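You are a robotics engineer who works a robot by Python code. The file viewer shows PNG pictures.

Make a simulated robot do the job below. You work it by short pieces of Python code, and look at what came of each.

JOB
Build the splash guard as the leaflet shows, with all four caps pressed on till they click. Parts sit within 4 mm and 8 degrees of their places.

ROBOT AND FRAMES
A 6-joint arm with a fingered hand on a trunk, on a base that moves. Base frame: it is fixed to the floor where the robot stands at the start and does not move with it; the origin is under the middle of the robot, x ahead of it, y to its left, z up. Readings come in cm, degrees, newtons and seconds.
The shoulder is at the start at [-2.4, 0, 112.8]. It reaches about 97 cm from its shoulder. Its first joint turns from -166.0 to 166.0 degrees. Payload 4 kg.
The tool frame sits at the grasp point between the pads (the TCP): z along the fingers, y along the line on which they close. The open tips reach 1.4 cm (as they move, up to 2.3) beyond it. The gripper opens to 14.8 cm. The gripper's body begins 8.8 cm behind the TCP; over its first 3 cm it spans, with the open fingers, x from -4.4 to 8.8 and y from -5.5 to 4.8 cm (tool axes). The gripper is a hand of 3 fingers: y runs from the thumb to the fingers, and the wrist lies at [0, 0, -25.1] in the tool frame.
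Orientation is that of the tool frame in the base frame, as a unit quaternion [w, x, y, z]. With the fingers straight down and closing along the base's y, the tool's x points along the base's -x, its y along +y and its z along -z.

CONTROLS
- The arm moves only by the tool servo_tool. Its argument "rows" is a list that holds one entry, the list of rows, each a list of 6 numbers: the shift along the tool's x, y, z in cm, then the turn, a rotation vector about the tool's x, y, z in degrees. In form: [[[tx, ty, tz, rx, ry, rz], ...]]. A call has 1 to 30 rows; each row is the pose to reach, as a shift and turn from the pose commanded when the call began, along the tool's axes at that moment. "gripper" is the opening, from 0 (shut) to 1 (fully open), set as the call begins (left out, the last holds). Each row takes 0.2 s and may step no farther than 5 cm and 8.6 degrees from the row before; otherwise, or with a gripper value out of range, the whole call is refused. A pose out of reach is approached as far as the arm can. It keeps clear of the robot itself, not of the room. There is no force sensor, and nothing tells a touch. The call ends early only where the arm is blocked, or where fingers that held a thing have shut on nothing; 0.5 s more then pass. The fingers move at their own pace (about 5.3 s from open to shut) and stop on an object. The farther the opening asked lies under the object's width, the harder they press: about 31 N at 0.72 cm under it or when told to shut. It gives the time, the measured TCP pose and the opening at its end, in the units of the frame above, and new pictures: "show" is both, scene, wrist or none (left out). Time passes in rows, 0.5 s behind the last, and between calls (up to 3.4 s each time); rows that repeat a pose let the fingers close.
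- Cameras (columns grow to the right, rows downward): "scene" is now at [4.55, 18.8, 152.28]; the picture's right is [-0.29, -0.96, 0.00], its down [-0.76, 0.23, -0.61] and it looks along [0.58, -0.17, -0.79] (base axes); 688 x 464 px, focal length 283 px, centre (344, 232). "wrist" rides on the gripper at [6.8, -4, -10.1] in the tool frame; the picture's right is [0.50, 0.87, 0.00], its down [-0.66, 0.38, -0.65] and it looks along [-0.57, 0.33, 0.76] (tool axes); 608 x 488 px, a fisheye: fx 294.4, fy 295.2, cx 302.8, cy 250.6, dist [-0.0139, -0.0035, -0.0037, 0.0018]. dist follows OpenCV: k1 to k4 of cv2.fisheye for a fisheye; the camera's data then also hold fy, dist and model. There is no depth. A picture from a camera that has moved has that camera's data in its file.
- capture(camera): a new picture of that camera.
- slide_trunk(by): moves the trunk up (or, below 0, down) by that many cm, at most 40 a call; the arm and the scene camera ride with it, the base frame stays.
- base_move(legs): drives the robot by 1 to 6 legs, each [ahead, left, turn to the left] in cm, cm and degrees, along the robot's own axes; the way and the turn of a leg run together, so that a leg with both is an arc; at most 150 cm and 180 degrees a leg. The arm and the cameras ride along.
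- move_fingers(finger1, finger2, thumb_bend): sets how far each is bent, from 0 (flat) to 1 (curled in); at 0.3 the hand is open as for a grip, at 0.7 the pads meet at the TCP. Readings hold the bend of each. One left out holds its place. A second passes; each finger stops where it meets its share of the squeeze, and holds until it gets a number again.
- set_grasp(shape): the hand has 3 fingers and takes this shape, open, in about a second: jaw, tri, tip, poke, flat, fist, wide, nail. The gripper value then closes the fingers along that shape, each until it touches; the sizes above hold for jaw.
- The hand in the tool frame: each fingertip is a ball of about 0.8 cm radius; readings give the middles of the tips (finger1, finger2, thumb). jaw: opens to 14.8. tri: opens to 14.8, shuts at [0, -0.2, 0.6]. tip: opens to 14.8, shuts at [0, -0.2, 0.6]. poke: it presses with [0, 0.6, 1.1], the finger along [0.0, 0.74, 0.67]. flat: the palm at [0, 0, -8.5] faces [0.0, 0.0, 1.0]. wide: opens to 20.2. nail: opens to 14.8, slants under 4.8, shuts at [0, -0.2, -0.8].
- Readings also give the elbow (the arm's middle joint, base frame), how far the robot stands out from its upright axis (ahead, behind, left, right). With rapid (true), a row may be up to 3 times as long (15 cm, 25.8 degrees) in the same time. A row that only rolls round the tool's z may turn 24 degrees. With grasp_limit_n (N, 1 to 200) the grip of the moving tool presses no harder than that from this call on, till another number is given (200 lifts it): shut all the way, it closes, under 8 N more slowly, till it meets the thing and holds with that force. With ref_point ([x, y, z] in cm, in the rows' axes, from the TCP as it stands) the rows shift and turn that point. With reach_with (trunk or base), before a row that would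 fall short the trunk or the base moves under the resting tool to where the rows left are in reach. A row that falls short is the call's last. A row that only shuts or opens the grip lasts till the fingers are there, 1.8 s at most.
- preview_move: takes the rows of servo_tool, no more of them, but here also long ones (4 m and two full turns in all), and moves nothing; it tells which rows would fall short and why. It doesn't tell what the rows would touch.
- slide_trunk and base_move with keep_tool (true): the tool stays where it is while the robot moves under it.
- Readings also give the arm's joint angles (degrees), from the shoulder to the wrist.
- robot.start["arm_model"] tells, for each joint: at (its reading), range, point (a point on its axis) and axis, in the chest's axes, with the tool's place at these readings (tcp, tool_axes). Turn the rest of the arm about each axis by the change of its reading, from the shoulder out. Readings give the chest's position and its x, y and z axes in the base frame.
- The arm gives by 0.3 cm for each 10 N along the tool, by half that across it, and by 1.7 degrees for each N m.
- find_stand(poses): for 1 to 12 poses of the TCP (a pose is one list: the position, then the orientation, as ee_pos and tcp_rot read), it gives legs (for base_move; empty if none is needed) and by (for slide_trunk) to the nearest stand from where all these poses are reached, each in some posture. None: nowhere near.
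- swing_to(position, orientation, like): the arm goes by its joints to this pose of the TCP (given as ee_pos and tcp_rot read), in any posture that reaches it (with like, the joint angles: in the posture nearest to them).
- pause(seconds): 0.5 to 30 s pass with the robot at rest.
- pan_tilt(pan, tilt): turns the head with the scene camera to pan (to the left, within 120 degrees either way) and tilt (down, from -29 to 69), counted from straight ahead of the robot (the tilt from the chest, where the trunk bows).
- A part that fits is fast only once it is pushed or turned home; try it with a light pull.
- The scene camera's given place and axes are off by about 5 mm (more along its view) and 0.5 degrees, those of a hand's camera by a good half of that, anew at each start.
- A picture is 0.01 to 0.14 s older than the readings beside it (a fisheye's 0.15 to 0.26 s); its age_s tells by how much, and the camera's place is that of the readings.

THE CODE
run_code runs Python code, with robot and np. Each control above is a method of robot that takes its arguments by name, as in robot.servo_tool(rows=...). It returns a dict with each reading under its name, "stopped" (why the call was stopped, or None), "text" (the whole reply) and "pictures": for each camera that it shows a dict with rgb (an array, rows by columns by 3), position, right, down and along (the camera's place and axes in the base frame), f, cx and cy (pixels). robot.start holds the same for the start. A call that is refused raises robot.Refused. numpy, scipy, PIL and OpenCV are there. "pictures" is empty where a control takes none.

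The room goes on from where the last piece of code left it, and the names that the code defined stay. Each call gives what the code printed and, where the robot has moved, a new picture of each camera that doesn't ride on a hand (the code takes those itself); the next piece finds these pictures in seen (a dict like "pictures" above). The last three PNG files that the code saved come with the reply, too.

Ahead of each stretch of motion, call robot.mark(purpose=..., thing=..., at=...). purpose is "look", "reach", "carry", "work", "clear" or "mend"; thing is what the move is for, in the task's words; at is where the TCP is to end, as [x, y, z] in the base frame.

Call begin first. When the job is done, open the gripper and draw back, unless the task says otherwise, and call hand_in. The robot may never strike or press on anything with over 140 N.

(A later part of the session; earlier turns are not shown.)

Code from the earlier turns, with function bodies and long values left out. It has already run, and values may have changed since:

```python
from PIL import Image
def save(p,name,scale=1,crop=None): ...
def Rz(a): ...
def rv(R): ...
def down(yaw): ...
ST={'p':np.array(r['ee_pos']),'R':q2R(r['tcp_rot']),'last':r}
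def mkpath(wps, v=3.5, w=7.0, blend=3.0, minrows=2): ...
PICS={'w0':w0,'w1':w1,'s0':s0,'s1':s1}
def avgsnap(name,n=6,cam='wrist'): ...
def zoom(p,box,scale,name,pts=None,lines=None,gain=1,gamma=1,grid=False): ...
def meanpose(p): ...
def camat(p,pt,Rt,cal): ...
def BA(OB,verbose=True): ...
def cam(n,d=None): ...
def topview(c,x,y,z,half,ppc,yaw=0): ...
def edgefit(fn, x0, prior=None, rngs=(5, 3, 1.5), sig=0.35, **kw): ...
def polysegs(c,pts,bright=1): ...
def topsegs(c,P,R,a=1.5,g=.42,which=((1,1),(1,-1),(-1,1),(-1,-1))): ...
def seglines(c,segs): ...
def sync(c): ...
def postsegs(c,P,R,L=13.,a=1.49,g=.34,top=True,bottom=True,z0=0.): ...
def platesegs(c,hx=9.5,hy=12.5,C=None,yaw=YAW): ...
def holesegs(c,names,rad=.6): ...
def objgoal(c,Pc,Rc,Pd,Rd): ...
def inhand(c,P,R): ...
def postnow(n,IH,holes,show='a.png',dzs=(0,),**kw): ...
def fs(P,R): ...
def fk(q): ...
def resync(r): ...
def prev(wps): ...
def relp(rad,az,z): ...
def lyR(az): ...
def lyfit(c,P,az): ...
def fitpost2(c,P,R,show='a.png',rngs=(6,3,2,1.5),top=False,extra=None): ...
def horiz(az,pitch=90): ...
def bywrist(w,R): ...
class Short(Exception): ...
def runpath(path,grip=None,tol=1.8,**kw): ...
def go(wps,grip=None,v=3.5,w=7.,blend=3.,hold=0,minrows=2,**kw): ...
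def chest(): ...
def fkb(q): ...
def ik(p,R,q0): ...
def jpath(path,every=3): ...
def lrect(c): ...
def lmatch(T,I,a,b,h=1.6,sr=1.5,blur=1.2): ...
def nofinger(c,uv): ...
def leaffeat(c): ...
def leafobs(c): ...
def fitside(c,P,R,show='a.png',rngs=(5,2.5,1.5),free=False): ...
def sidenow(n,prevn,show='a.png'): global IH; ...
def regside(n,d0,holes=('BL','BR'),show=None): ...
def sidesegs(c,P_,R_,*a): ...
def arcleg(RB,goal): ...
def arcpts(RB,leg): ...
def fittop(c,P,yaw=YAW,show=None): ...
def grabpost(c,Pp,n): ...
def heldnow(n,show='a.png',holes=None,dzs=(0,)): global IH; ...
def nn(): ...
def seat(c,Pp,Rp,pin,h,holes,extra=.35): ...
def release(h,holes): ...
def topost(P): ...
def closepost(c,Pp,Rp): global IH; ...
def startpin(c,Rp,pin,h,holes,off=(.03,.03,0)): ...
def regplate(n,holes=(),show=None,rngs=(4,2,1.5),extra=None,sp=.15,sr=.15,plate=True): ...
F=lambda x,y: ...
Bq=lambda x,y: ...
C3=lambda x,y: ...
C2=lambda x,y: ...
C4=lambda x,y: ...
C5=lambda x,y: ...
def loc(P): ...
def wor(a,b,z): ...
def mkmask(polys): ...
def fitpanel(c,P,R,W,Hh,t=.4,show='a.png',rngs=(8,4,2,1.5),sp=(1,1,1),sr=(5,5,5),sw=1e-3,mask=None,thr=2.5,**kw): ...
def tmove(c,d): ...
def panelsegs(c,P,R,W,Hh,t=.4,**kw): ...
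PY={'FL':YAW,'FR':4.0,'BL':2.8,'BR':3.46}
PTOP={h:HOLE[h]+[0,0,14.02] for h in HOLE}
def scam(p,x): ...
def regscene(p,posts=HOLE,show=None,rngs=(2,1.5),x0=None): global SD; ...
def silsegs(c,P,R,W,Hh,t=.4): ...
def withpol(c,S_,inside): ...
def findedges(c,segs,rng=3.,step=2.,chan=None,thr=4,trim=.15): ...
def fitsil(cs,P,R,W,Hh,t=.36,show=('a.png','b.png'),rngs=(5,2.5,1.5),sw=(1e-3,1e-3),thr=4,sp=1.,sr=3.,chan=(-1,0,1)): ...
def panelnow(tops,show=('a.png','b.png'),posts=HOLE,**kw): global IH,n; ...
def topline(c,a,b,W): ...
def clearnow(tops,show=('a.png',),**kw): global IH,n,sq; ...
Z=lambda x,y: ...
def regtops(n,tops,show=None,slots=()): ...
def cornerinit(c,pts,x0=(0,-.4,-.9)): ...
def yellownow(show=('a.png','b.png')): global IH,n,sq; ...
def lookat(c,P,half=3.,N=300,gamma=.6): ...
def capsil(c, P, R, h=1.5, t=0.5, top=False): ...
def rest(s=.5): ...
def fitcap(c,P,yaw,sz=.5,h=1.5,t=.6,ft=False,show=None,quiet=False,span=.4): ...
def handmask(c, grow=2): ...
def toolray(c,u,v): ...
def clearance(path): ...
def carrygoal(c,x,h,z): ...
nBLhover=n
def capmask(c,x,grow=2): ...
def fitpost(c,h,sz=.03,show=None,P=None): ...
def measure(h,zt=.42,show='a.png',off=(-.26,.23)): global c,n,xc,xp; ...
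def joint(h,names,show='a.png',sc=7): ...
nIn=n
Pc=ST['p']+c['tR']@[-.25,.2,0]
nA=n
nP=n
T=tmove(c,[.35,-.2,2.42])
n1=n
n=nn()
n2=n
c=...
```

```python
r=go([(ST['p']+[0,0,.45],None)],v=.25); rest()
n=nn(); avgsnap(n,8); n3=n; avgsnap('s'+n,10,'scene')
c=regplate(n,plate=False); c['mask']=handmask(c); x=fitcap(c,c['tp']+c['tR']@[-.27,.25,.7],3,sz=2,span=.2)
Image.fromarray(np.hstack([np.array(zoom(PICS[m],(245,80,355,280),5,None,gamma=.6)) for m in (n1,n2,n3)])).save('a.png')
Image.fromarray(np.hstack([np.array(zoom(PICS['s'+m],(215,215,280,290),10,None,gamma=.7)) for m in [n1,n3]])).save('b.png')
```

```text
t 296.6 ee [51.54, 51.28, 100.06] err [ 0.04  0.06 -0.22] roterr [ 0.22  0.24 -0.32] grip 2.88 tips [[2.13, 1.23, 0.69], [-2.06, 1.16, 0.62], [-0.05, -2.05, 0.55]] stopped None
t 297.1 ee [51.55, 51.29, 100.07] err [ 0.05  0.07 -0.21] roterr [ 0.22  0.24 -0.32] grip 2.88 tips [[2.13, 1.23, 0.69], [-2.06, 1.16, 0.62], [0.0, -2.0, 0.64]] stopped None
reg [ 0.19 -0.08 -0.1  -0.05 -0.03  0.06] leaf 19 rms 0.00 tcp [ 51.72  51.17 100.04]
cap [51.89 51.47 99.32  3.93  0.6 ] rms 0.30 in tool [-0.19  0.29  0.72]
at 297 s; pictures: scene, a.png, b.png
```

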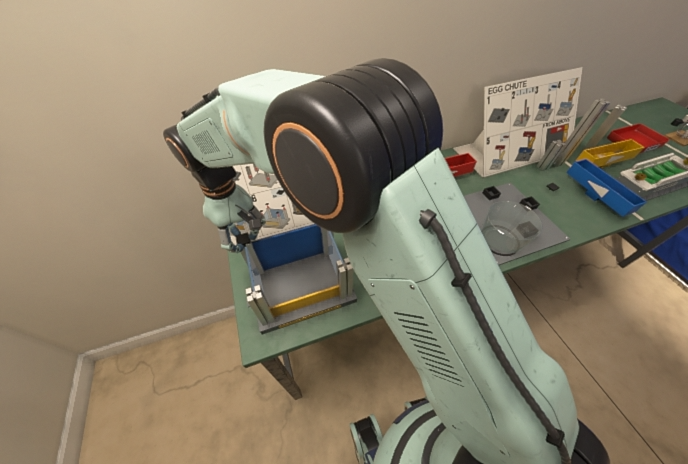

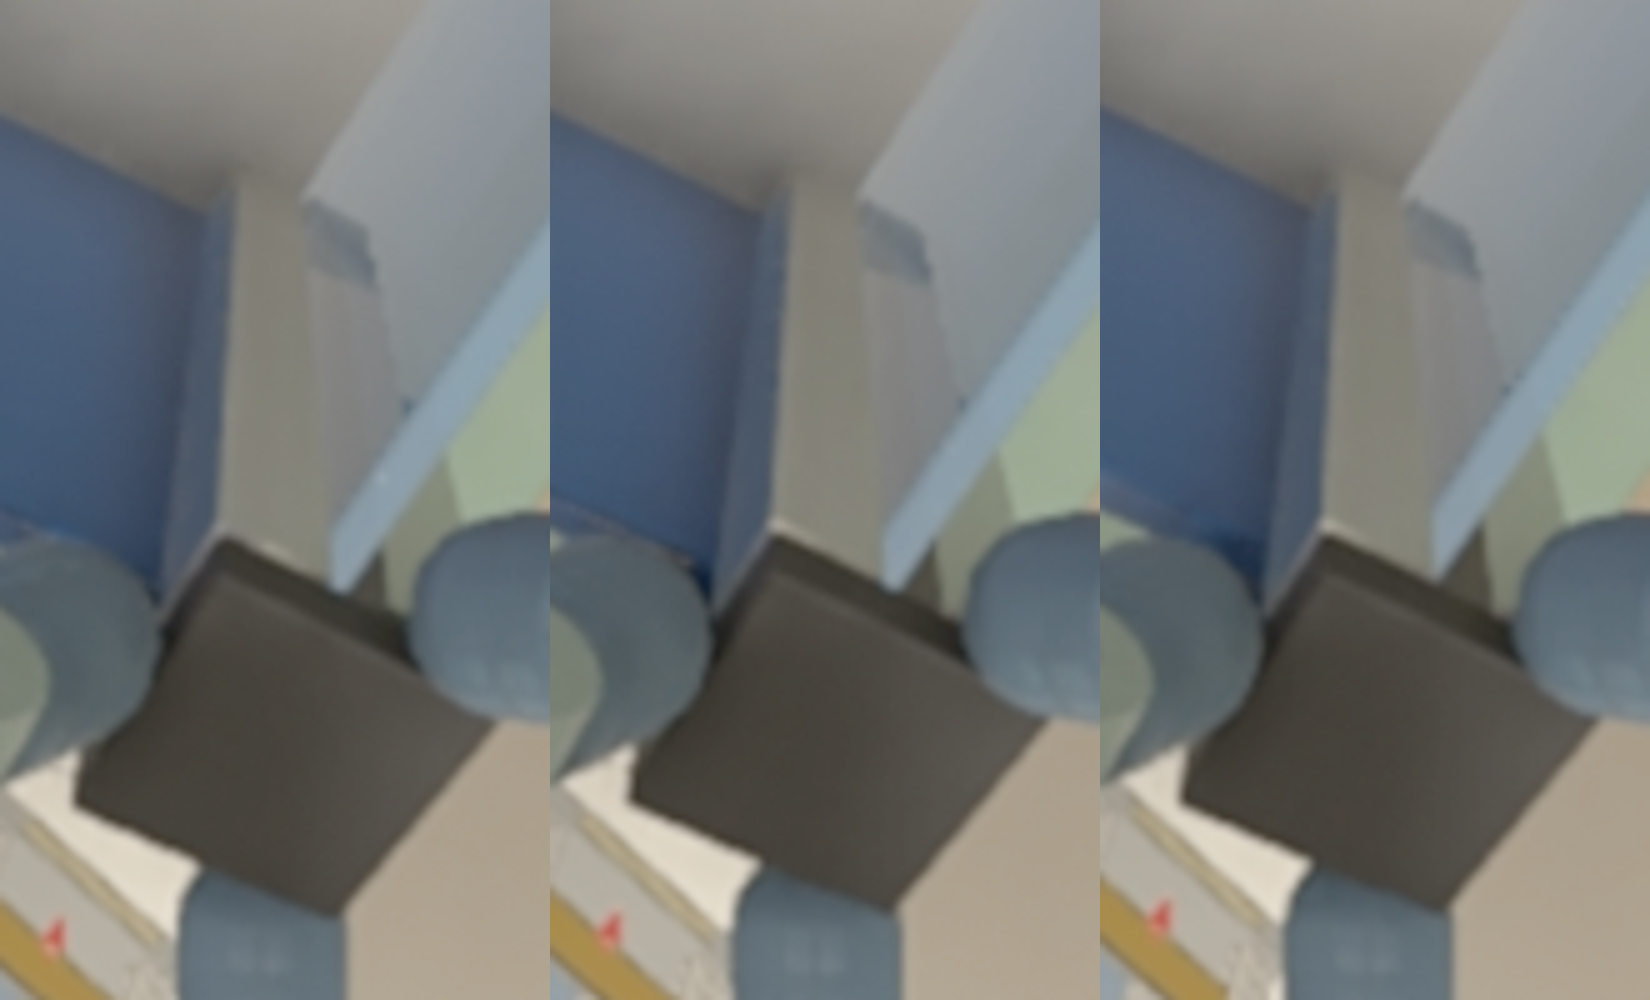

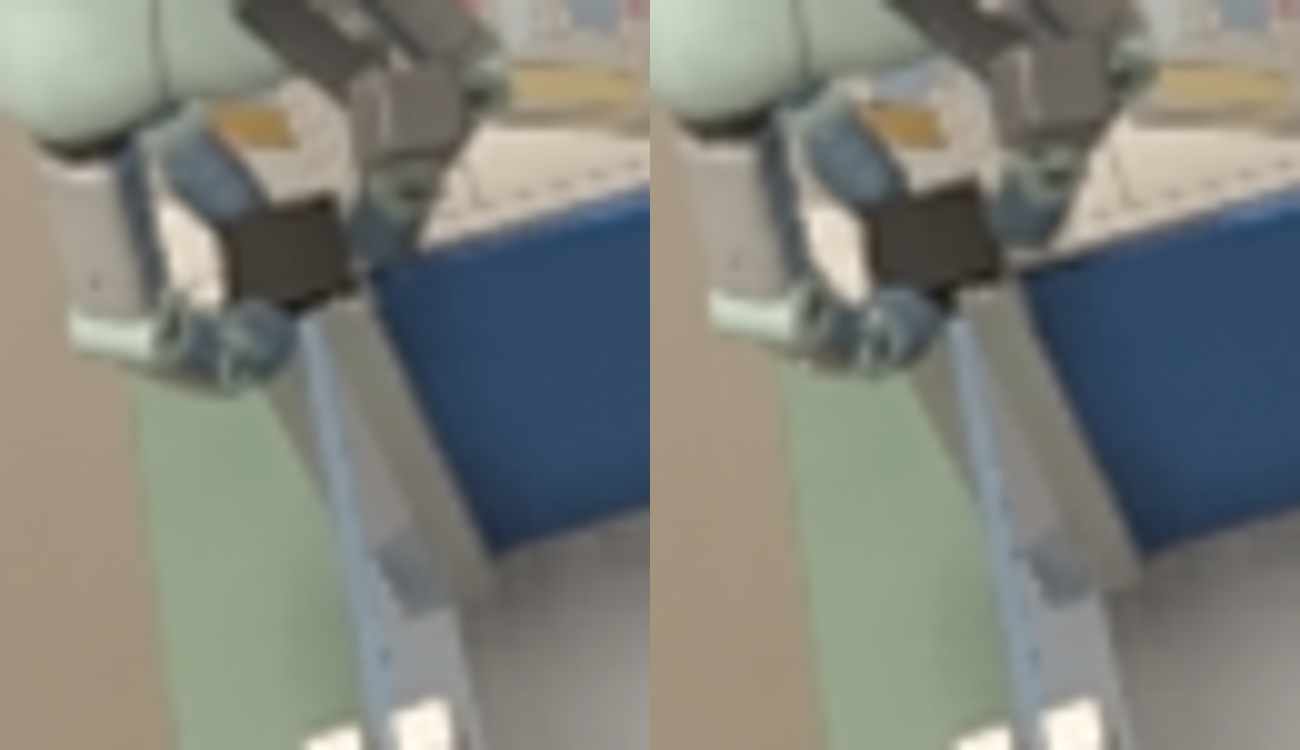

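```python
r=go([(ST['p']+[0,0,-1.15],None)],v=.4)
robot.mark(purpose="clear",thing="first cap",at=[float(ST['p'][0]),float(ST['p'][1]),102.5])
r=go([(ST['p'],None)],grip=4.9/14.8,minrows=1,grasp_limit_n=8)
R2=down(4.3); T2=np.array([39.3,12.9,85.6])-R2@[0,.25,0]; p=ST['p']
robot.mark(purpose="reach",thing="second cap",at=[float(T2[0]),float(T2[1]),83.5])
path=mkpath([((p[0],p[1],103),None),((41,17,102.5),R2),((T2[0],T2[1],95),R2),(T2,R2)],blend=2.); print(clearance(path))
r=runpath(path); rest()
n=nn(); avgsnap(n,8); c=cam(n); c['mask']=handmask(c); save(c,'b.png',2)
x2=fitcap(c,(39.3,12.9,83.05),4.3,sz=1)
avgsnap('s'+n,12,'scene'); zoom(PICS['s'+n],(225,205,375,340),7,'a.png')
```

```text
t 298.4 ee [51.63, 51.14, 99.51] err [ 0.13 -0.08  0.38] roterr [ 0.34  0.13 -0.32] grip 2.91 tips [[2.11, 1.08, 0.59], [-2.06, 1.16, 0.62], [-0.07, -2.04, 0.45]] stopped None
t 299.5 ee [51.56, 51.24, 99.24] err [0.06 0.02 0.11] roterr [ 0.22  0.24 -0.32] grip 4.95 tips [[2.78, 1.61, 0.61], [-2.92, 1.65, 0.63], [-0.02, -3.19, 0.61]] stopped None
[6.8 8.4 8.2 8.5 8.6 8.8 8.7 7.8 7.7 8.1 9.  9.  9.  9.  9.  9.  9.  9. ]
t 303.6 ee [39.43, 12.49, 85.52] err [ 0.11 -0.16 -0.08] roterr [0.11 0.23 0.17] grip 4.99 tips [[2.78, 1.61, 0.61], [-2.81, 1.61, 0.54], [-0.02, -3.19, 0.61]] stopped None
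t 304.1 ee [39.4, 12.53, 85.53] err [ 0.08 -0.12 -0.07] roterr [0.11 0.23 0.17] grip 4.99 tips [[2.78, 1.61, 0.61], [-2.81, 1.61, 0.54], [-0.02, -3.19, 0.61]] stopped None
cap [39.27 12.93 83.09  4.24  0.6 ] rms 0.28 in tool [0.05 0.4  2.43]
at 304 s; pictures: scene, b.png, a.png
```

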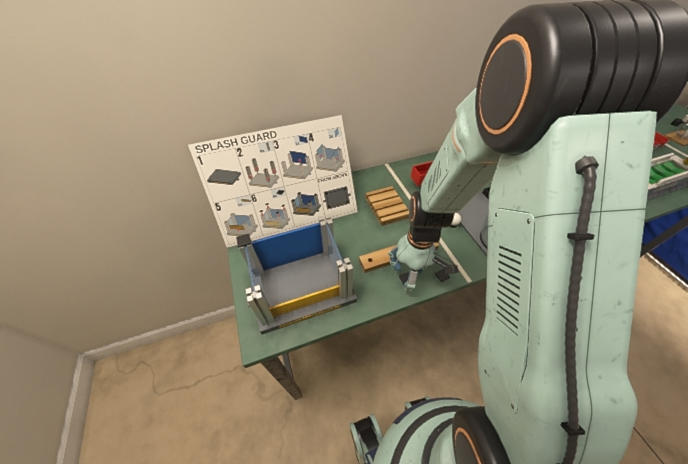

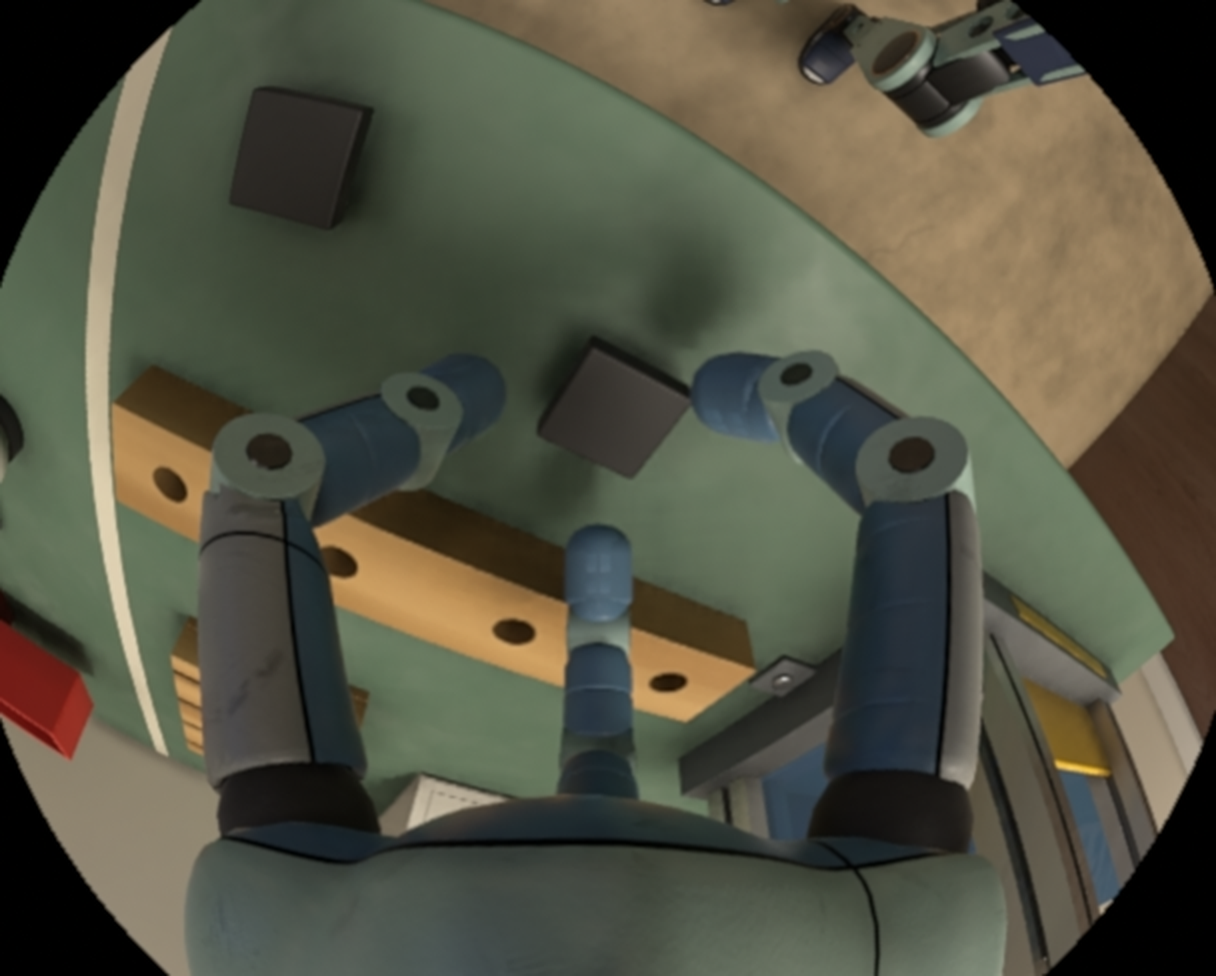

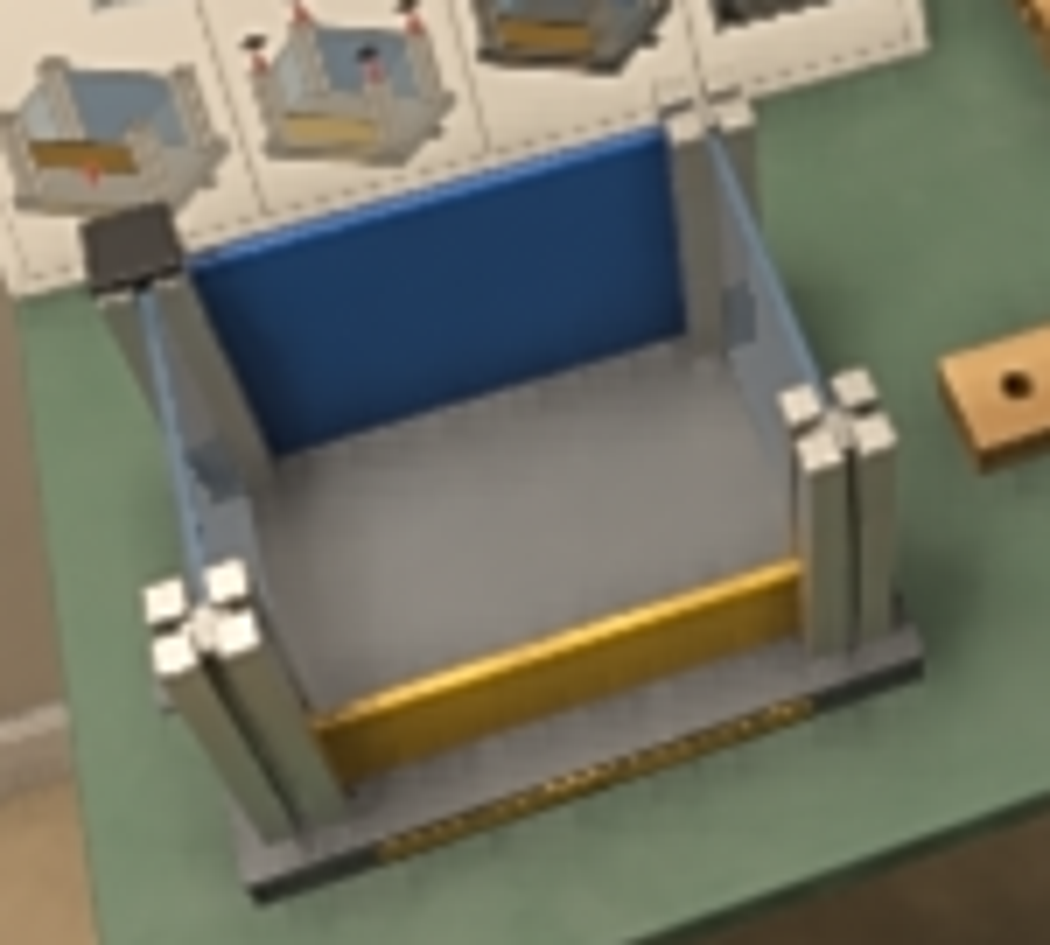

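```python
r=go([(tmove(c,[0.25,.1,1.8]),None)],v=.8)
r=go([(ST['p'],None)],grip=0,minrows=1,grasp_limit_n=8)
n=nn(); avgsnap(n,6); c=cam(n); c['mask']=handmask(c)
x2=fitcap(c,x2[:3],x2[3],t=.6,sz=1,show='a.png')
```

```text
t 305.1 ee [39.02, 12.75, 83.76] err [-0.03  0.01 -0.04] roterr [0.11 0.23 0.17] grip 4.99 tips [[2.78, 1.61, 0.61], [-2.81, 1.61, 0.54], [-0.02, -3.19, 0.61]] stopped None
t 306.7 ee [39.02, 12.75, 83.76] err [-0.03  0.01 -0.04] roterr [0.11 0.23 0.17] grip 2.76 tips [[2.04, 1.09, 0.64], [-2.08, 1.16, 0.59], [0.05, -1.74, 0.49]] stopped None
cap [39.14 13.21 83.14  5.07  0.6 ] rms 0.31 in tool [-0.14  0.41  0.65]
at 307 s; pictures: scene, a.png
```

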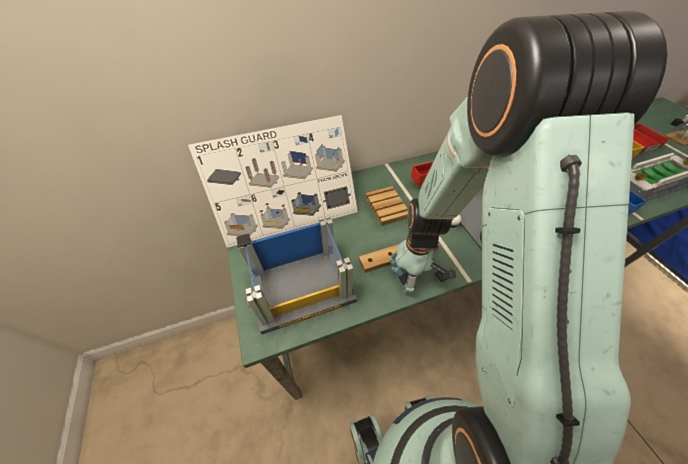

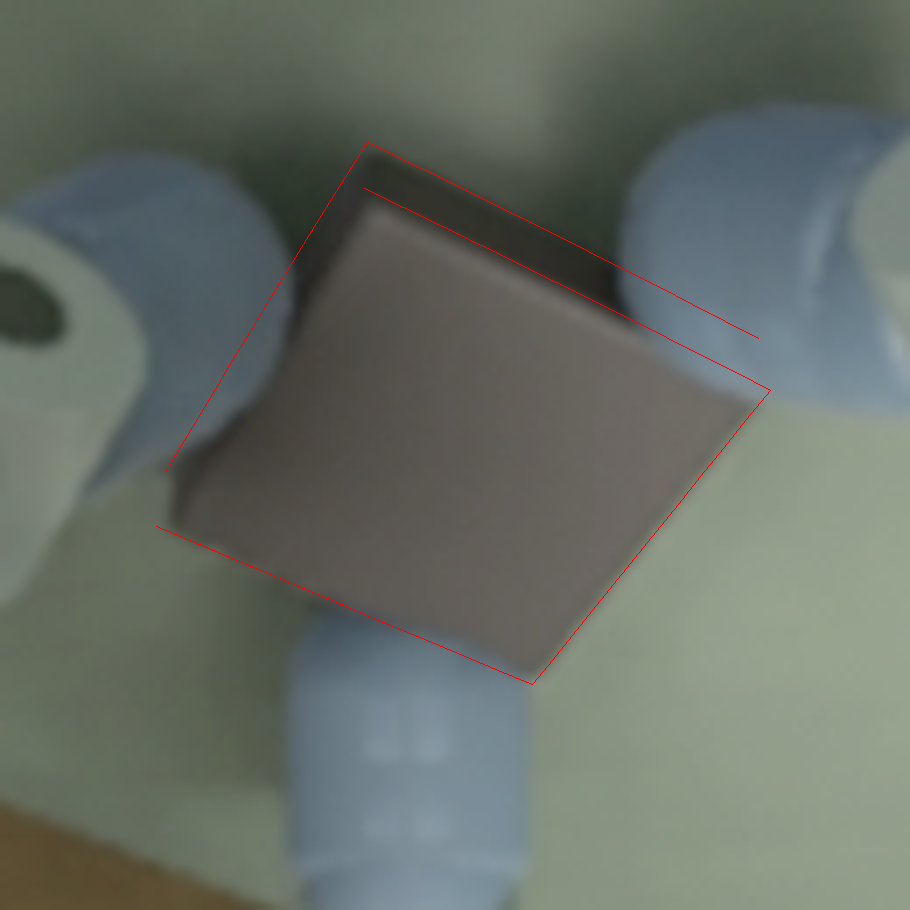

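```python
T,R=carrygoal(c,x2,'FL',102.8); p=ST['p']
robot.mark(purpose="carry",thing="second cap",at=[float(T[0]),float(T[1]),99.3])
r=go([(p+[0,0,.8],None)],v=.5); rest()
n=nn(); avgsnap(n,6); c=cam(n); c['mask']=handmask(c)
x2=fitcap(c,c['tp']+c['tR']@[-.14,.41,.65],x2[3],t=.6,sz=1,show='a.png',span=.2)
```

```text
t 307.6 ee [39.17, 12.78, 84.58] err [ 0.12  0.04 -0.02] roterr [0.11 0.12 0.17] grip 2.79 tips [[2.04, 1.09, 0.64], [-2.08, 1.16, 0.59], [0.05, -1.74, 0.49]] stopped None
t 308.1 ee [39.16, 12.79, 84.55] err [ 0.11  0.05 -0.05] roterr [0.11 0.23 0.17] grip 2.79 tips [[2.04, 1.09, 0.64], [-2.11, 1.06, 0.48], [0.05, -1.74, 0.49]] stopped None
cap [39.31 13.23 83.93  5.01  0.6 ] rms 0.30 in tool [-0.25  0.45  0.68]
at 308 s; pictures: scene, a.png
```

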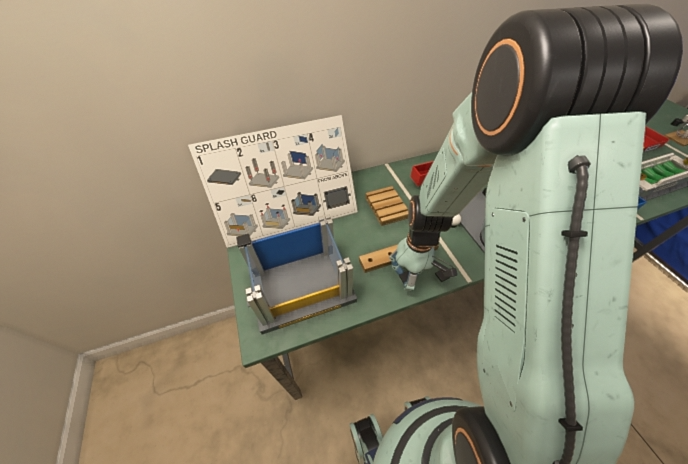

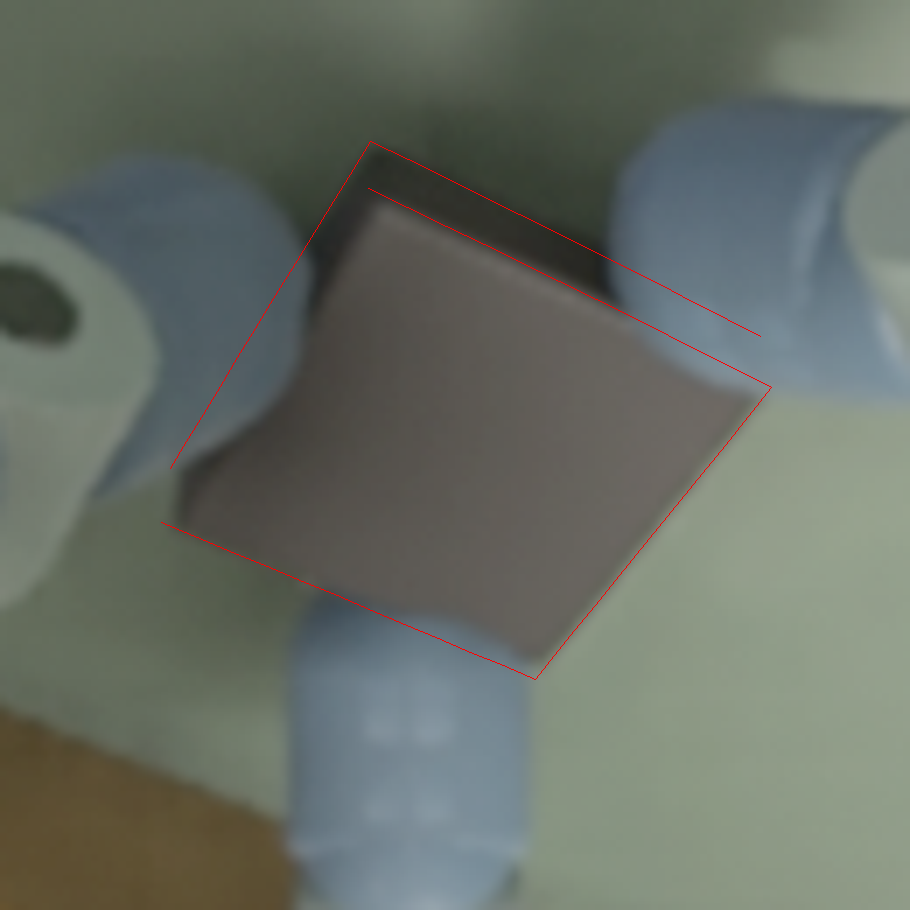

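```python
m=n; rest(2.5)
n=nn(); avgsnap(n,6); c=cam(n); c['mask']=handmask(c)
x2=fitcap(c,c['tp']+c['tR']@[-.25,.45,.68],x2[3],t=.6,sz=1,span=.2)
Image.fromarray(np.hstack([np.array(zoom(PICS[k],(245,165,365,285),6,None,gamma=.6)) for k in (m,n)])).save('a.png')
```

```text
t 310.6 ee [39.16, 12.79, 84.55] err [ 0.11  0.05 -0.05] roterr [0.11 0.23 0.17] grip 2.68 tips [[2.04, 1.09, 0.64], [-2.11, 1.06, 0.48], [-0.08, -1.79, 0.5]] stopped None
cap [39.19 13.12 84.05  4.74  0.6 ] rms 0.29 in tool [-0.13  0.35  0.56]
at 311 s; pictures: scene, a.png
```

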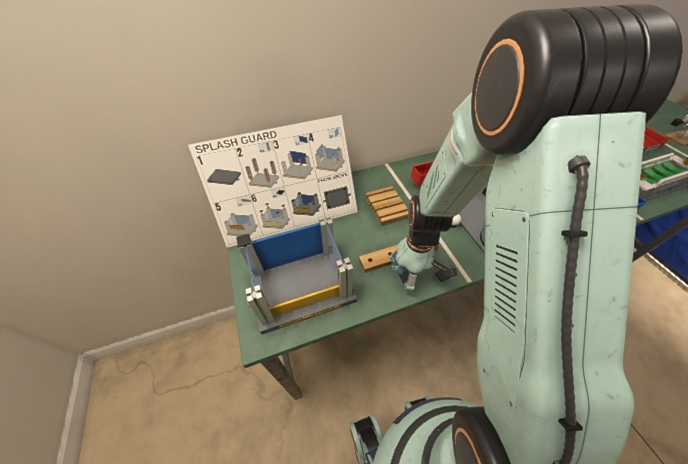

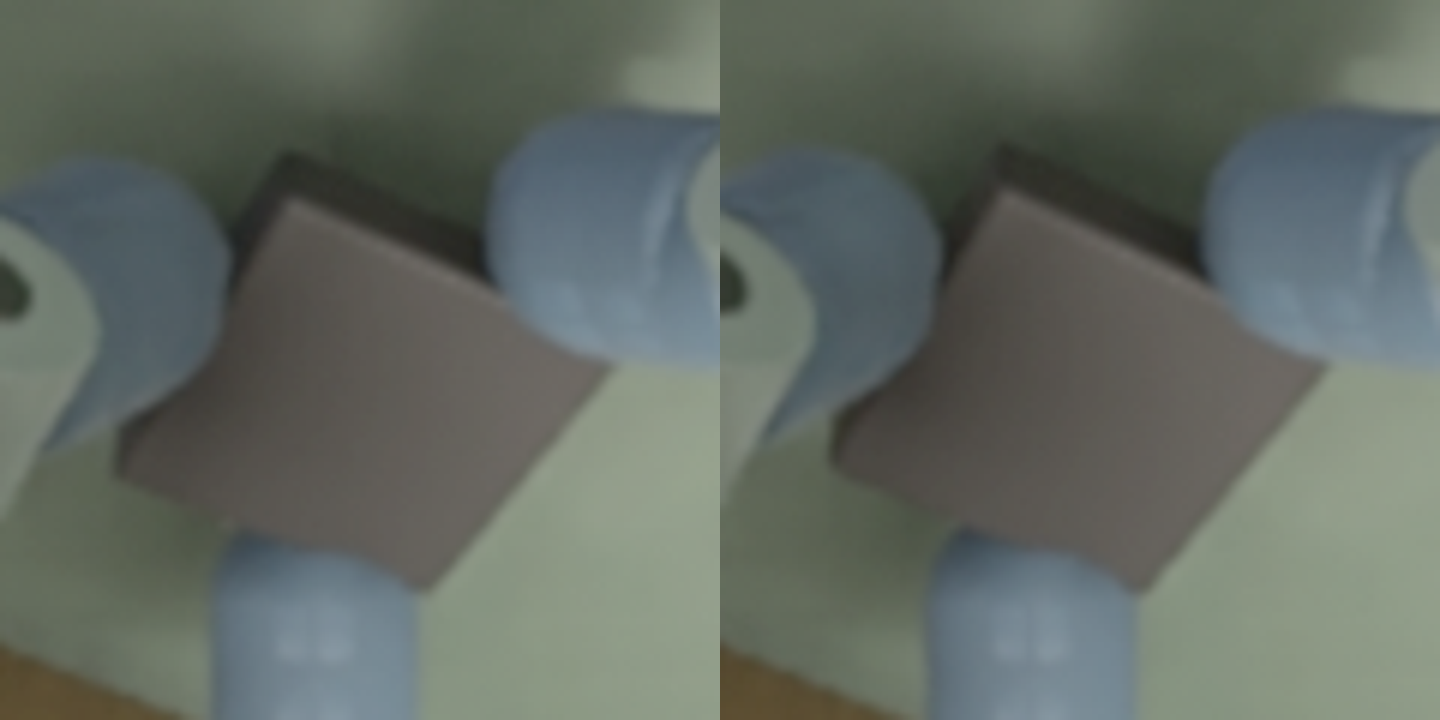

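```python
T,R=carrygoal(c,x2,'FL',102.8); p=ST['p']
r=go([((p[0]+.5,p[1]+3,103.8),R),((40.5,33,104),R),((T[0]+.3,T[1]-3,103.8),R),(T,R)],blend=5); rest()
measure('FL',zt=.58,off=(-.15,.36)); nFLh=n
Image.fromarray(lookat(c,PTOP['BL']+[0,0,.3],half=3,N=800,gamma=.7)).save('b.png'); save(c,'c.png',2)
```

```text
t 314.5 ee [38.13, 50.07, 102.71] err [ 0.27 -0.   -0.09] roterr [-0.23 -0.12 -0.21] grip 2.68 tips [[2.04, 1.09, 0.63], [-2.15, 1.0, 0.54], [-0.08, -1.79, 0.5]] stopped None
t 315.0 ee [38.12, 50.06, 102.72] err [ 0.26 -0.01 -0.08] roterr [ 0.   -0.11 -0.09] grip 2.68 tips [[2.11, 1.07, 0.54], [-1.98, 1.03, 0.47], [-0.08, -1.79, 0.5]] stopped None
cap [ 38.24  50.44 102.03   3.45   0.6 ] rms 0.25 in tool [-0.26  0.42  0.76]
cap [ 38.15  50.35 102.22   2.92   0.6 ] rms 0.33 in tool [-0.16  0.32  0.58]
post [38.04 50.5  98.    3.7 ] rms 0.32 vs map [ 0.07  0.08 -0.01]
post-cap [-0.1   0.16 -4.22  0.77]
at 315 s; pictures: scene, a.png, b.png, c.png
```

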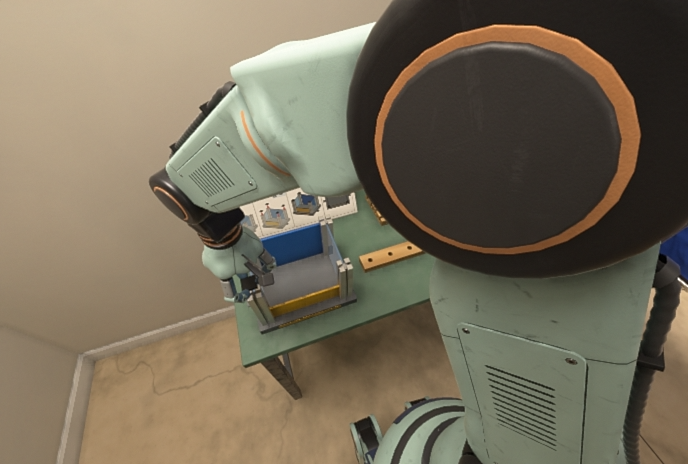

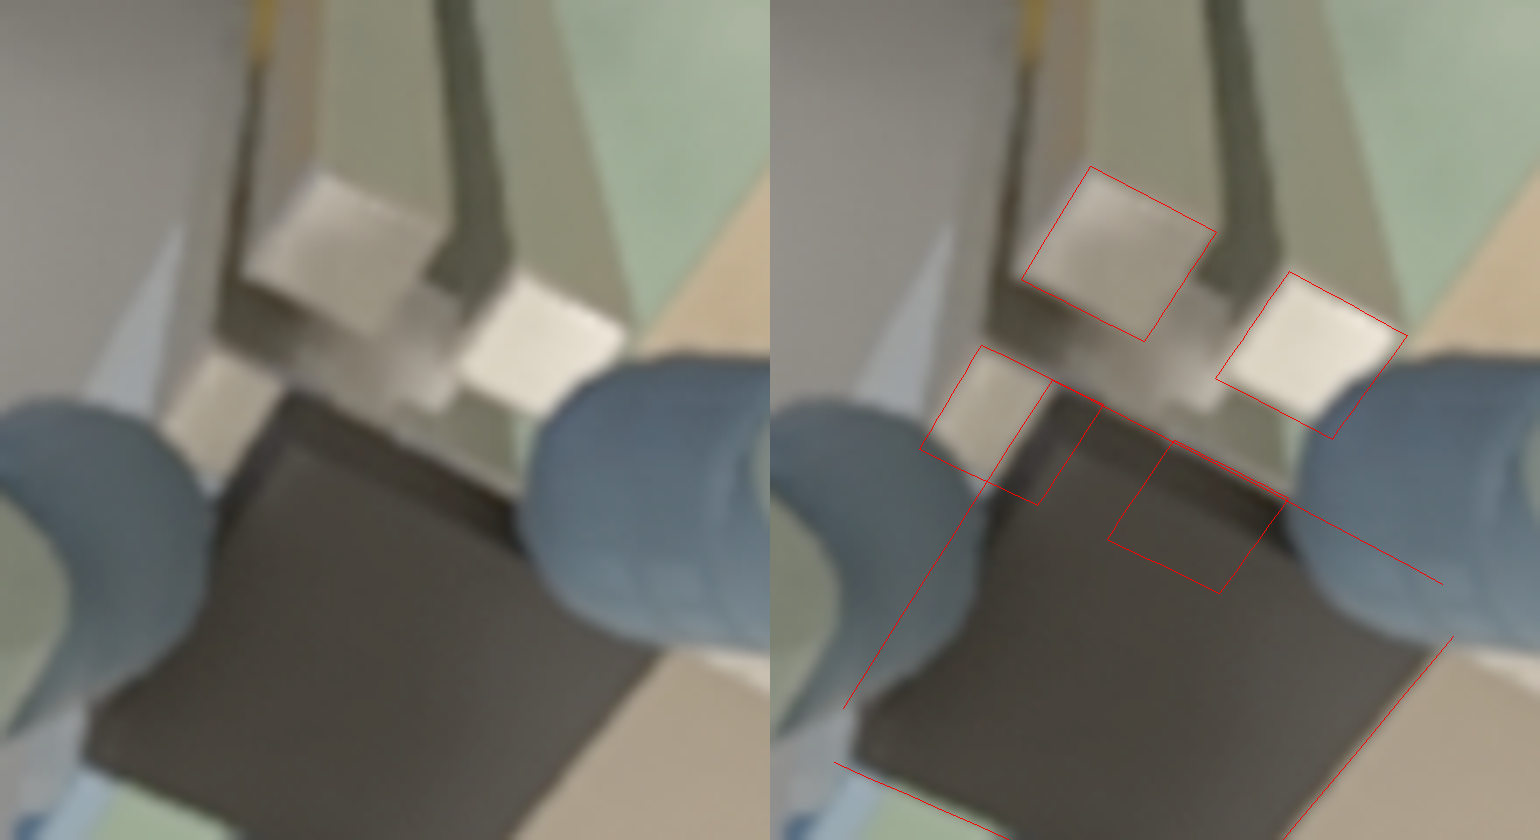

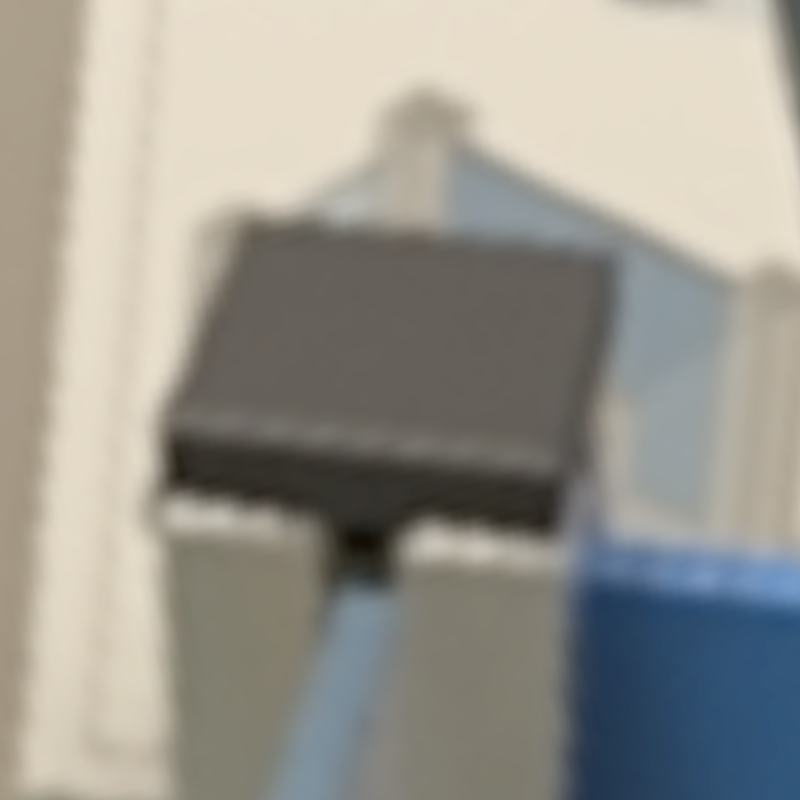

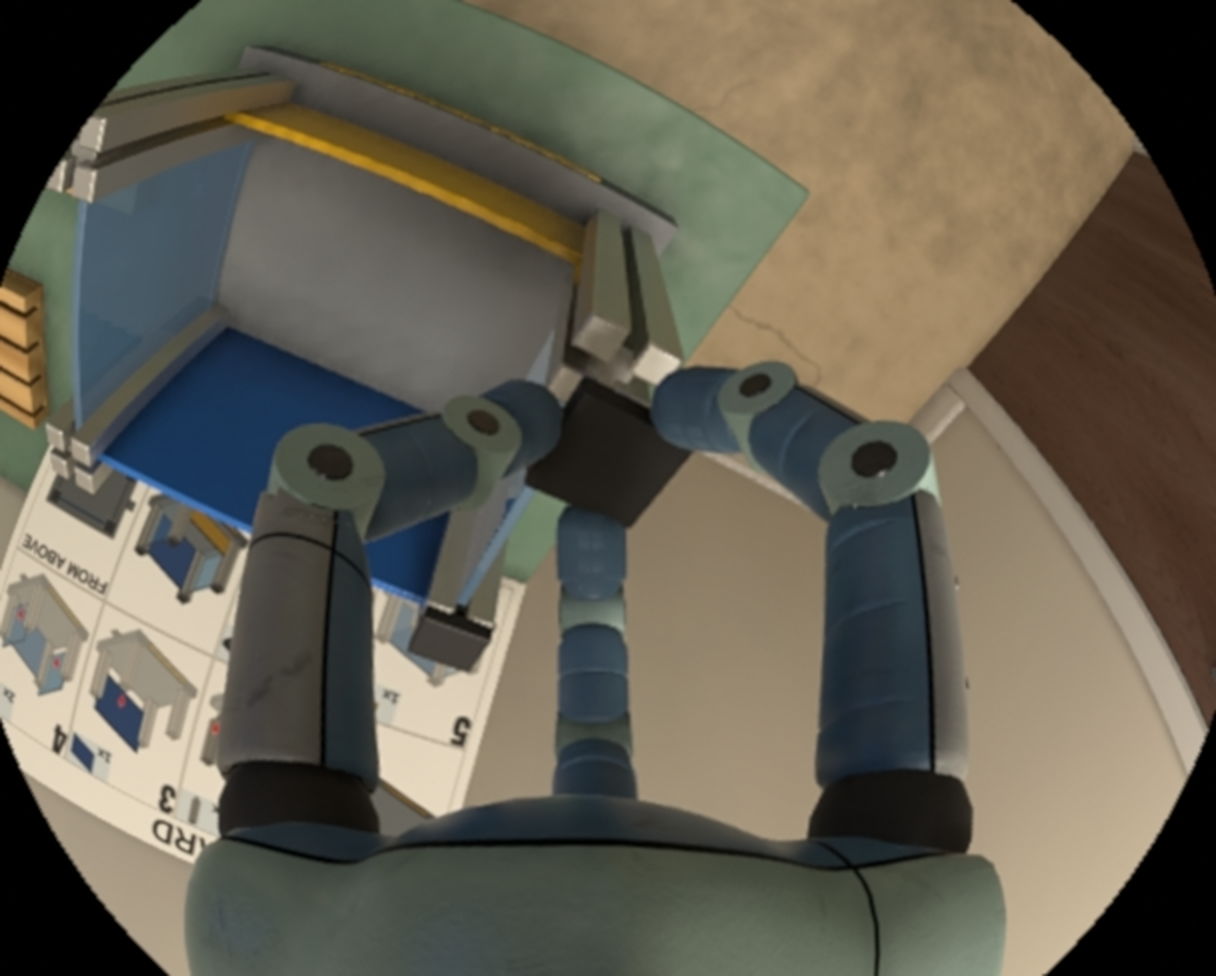

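```python
r=go([(ST['p']+[-.15,.12,-2.5],None)],v=1.0); rest()
measure('FL',zt=.66,off=(-.2,.38)); nFL2=n
Image.fromarray(np.hstack([lookat(c,PTOP[h]+[0,0,.3],half=3,N=750,gamma=.7) for h in('BL','BR')])).save('b.png')
```

```text
t 316.1 ee [37.77, 50.23, 100.18] err [ 0.06  0.04 -0.12] roterr [ 0.   -0.11 -0.09] grip 2.68 tips [[2.11, 1.07, 0.54], [-1.98, 1.03, 0.47], [-0.08, -1.79, 0.5]] stopped None
t 316.6 ee [37.76, 50.22, 100.2] err [ 0.05  0.03 -0.1 ] roterr [ 0.   -0.11 -0.09] grip 2.68 tips [[2.11, 1.07, 0.54], [-1.98, 1.03, 0.47], [-0.08, -1.79, 0.5]] stopped None
cap [37.98 50.67 99.38  4.44  0.6 ] rms 0.25 in tool [-0.29  0.45  0.81]
cap [37.87 50.59 99.54  3.76  0.6 ] rms 0.28 in tool [-0.19  0.38  0.66]
post [53.43 51.63 98.    4.47] rms 0.28 vs map [15.46  1.21  0.  ]
post-cap [15.55  1.04 -1.53  0.71]
at 317 s; pictures: scene, a.png, b.png
```

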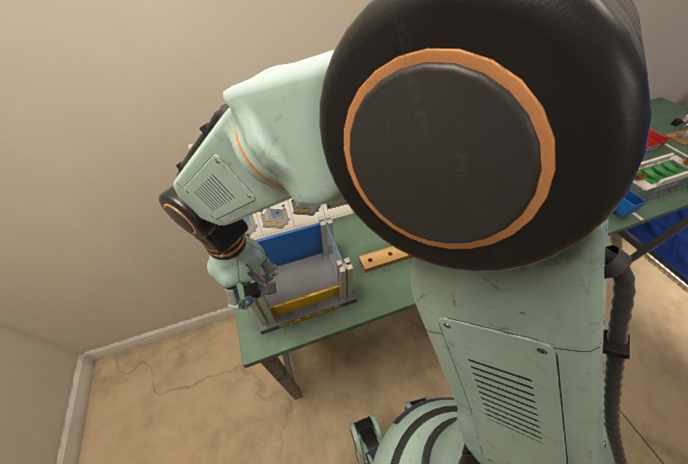

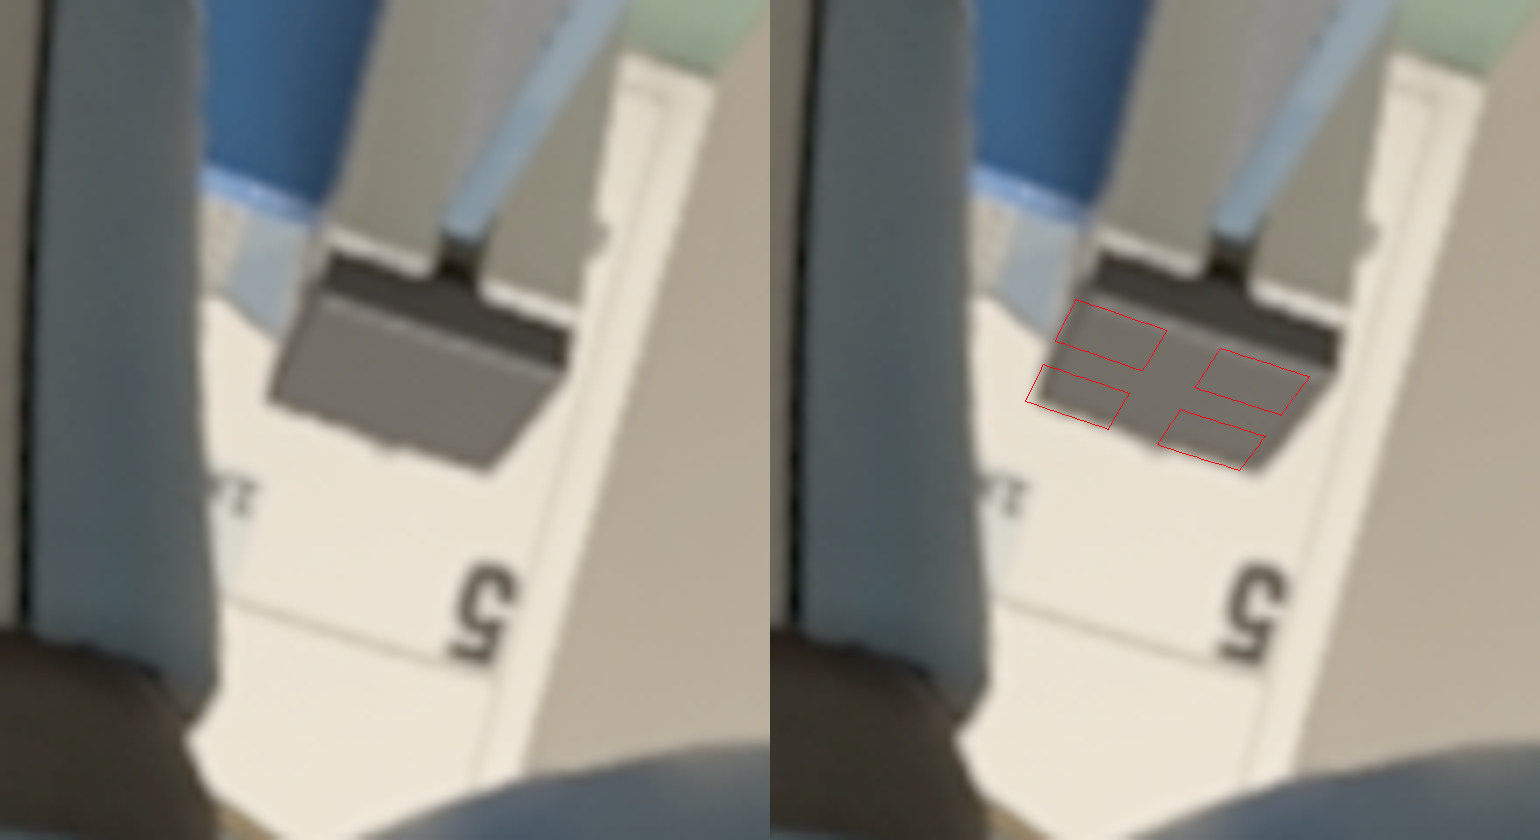

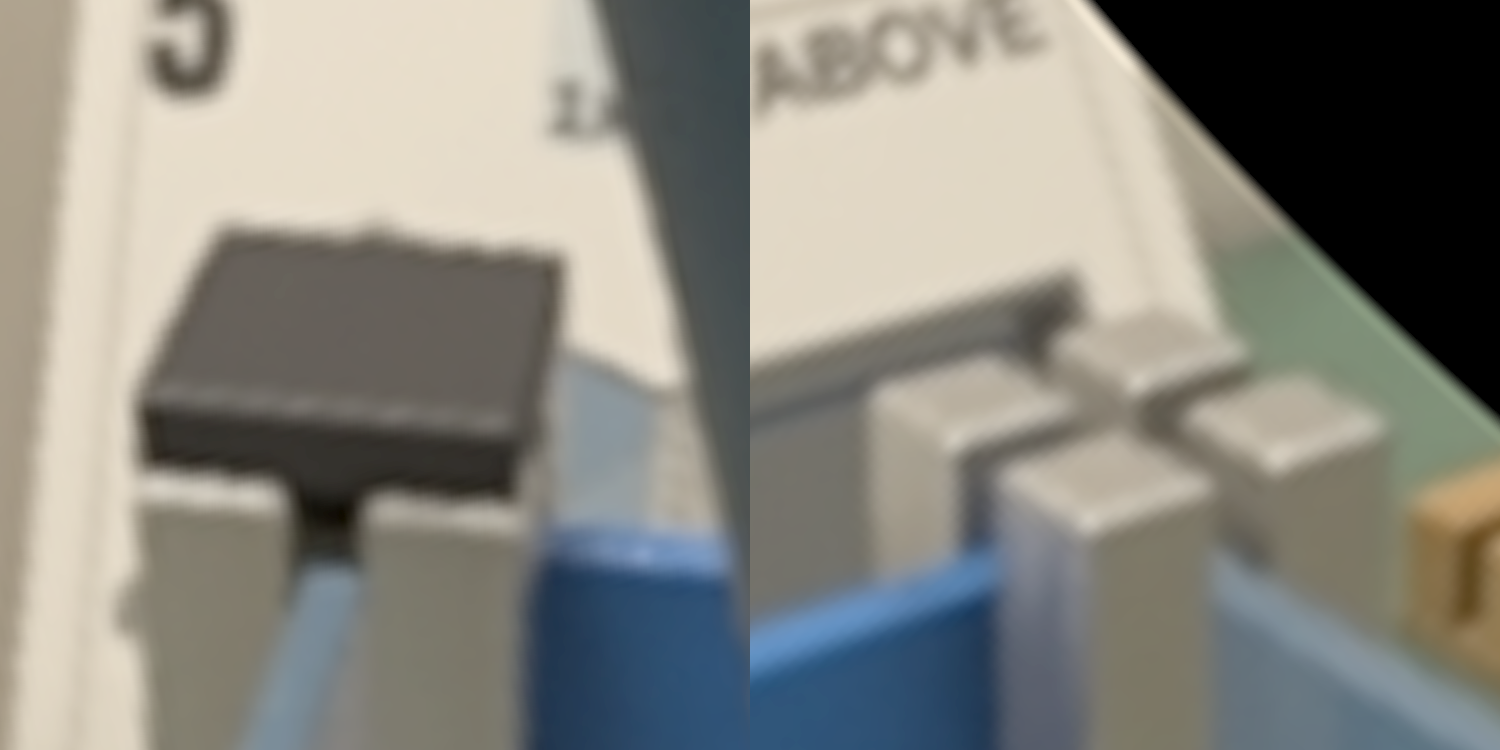

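```python
def fitpost(c,h,sz=.03,show=None,P=None):
    P=PTOP[h] if P is None else P; best=None
    fn=lambda x:[(c,[(A,B,0) for A,B,_ in topsegs(c,x[:3],Rz(x[3]),1.48,.34)])]
    for dx in(-.2,0,.2):
      for dy in(-.2,0,.2):
        try: x,sd,rms,E=edgefit(fn,[P[0]+dx,P[1]+dy,P[2],PY[h]],prior=lambda x:np.array([(x[0]-P[0])/.5,(x[1]-P[1])/.5,(x[2]-P[2])/sz,(x[3]-PY[h])/1.]),rngs=(4,2,1.5),thr=2,chan='rgb')
        except Exception as e: continue
        if np.linalg.norm(x[:2]-P[:2])>.8: continue
        sc=sum(min(e[4],12) for e in findedges(c,fn(x)[0][1],.75,chan='rgb',thr=2))
        if best is None or sc>best[0]: best=(sc,x,rms,sd)
    x=best[1]; print('post',x,'rms %.2f'%best[2],'vs map',x[:3]-PTOP[h])
    return x
measure('FL',zt=.7,off=(-.2,.38))
```

```text
cap [37.96 50.66 99.41  4.38  0.6 ] rms 0.25 in tool [-0.28  0.44  0.79]
cap [37.9  50.61 99.5   3.97  0.6 ] rms 0.27 in tool [-0.21  0.4   0.7 ]
post [37.96 50.53 98.    3.53] rms 0.34 vs map [-0.01  0.11  0.  ]
post-cap [ 0.07 -0.07 -1.49 -0.45]
at 317 s; pictures: a.png
```

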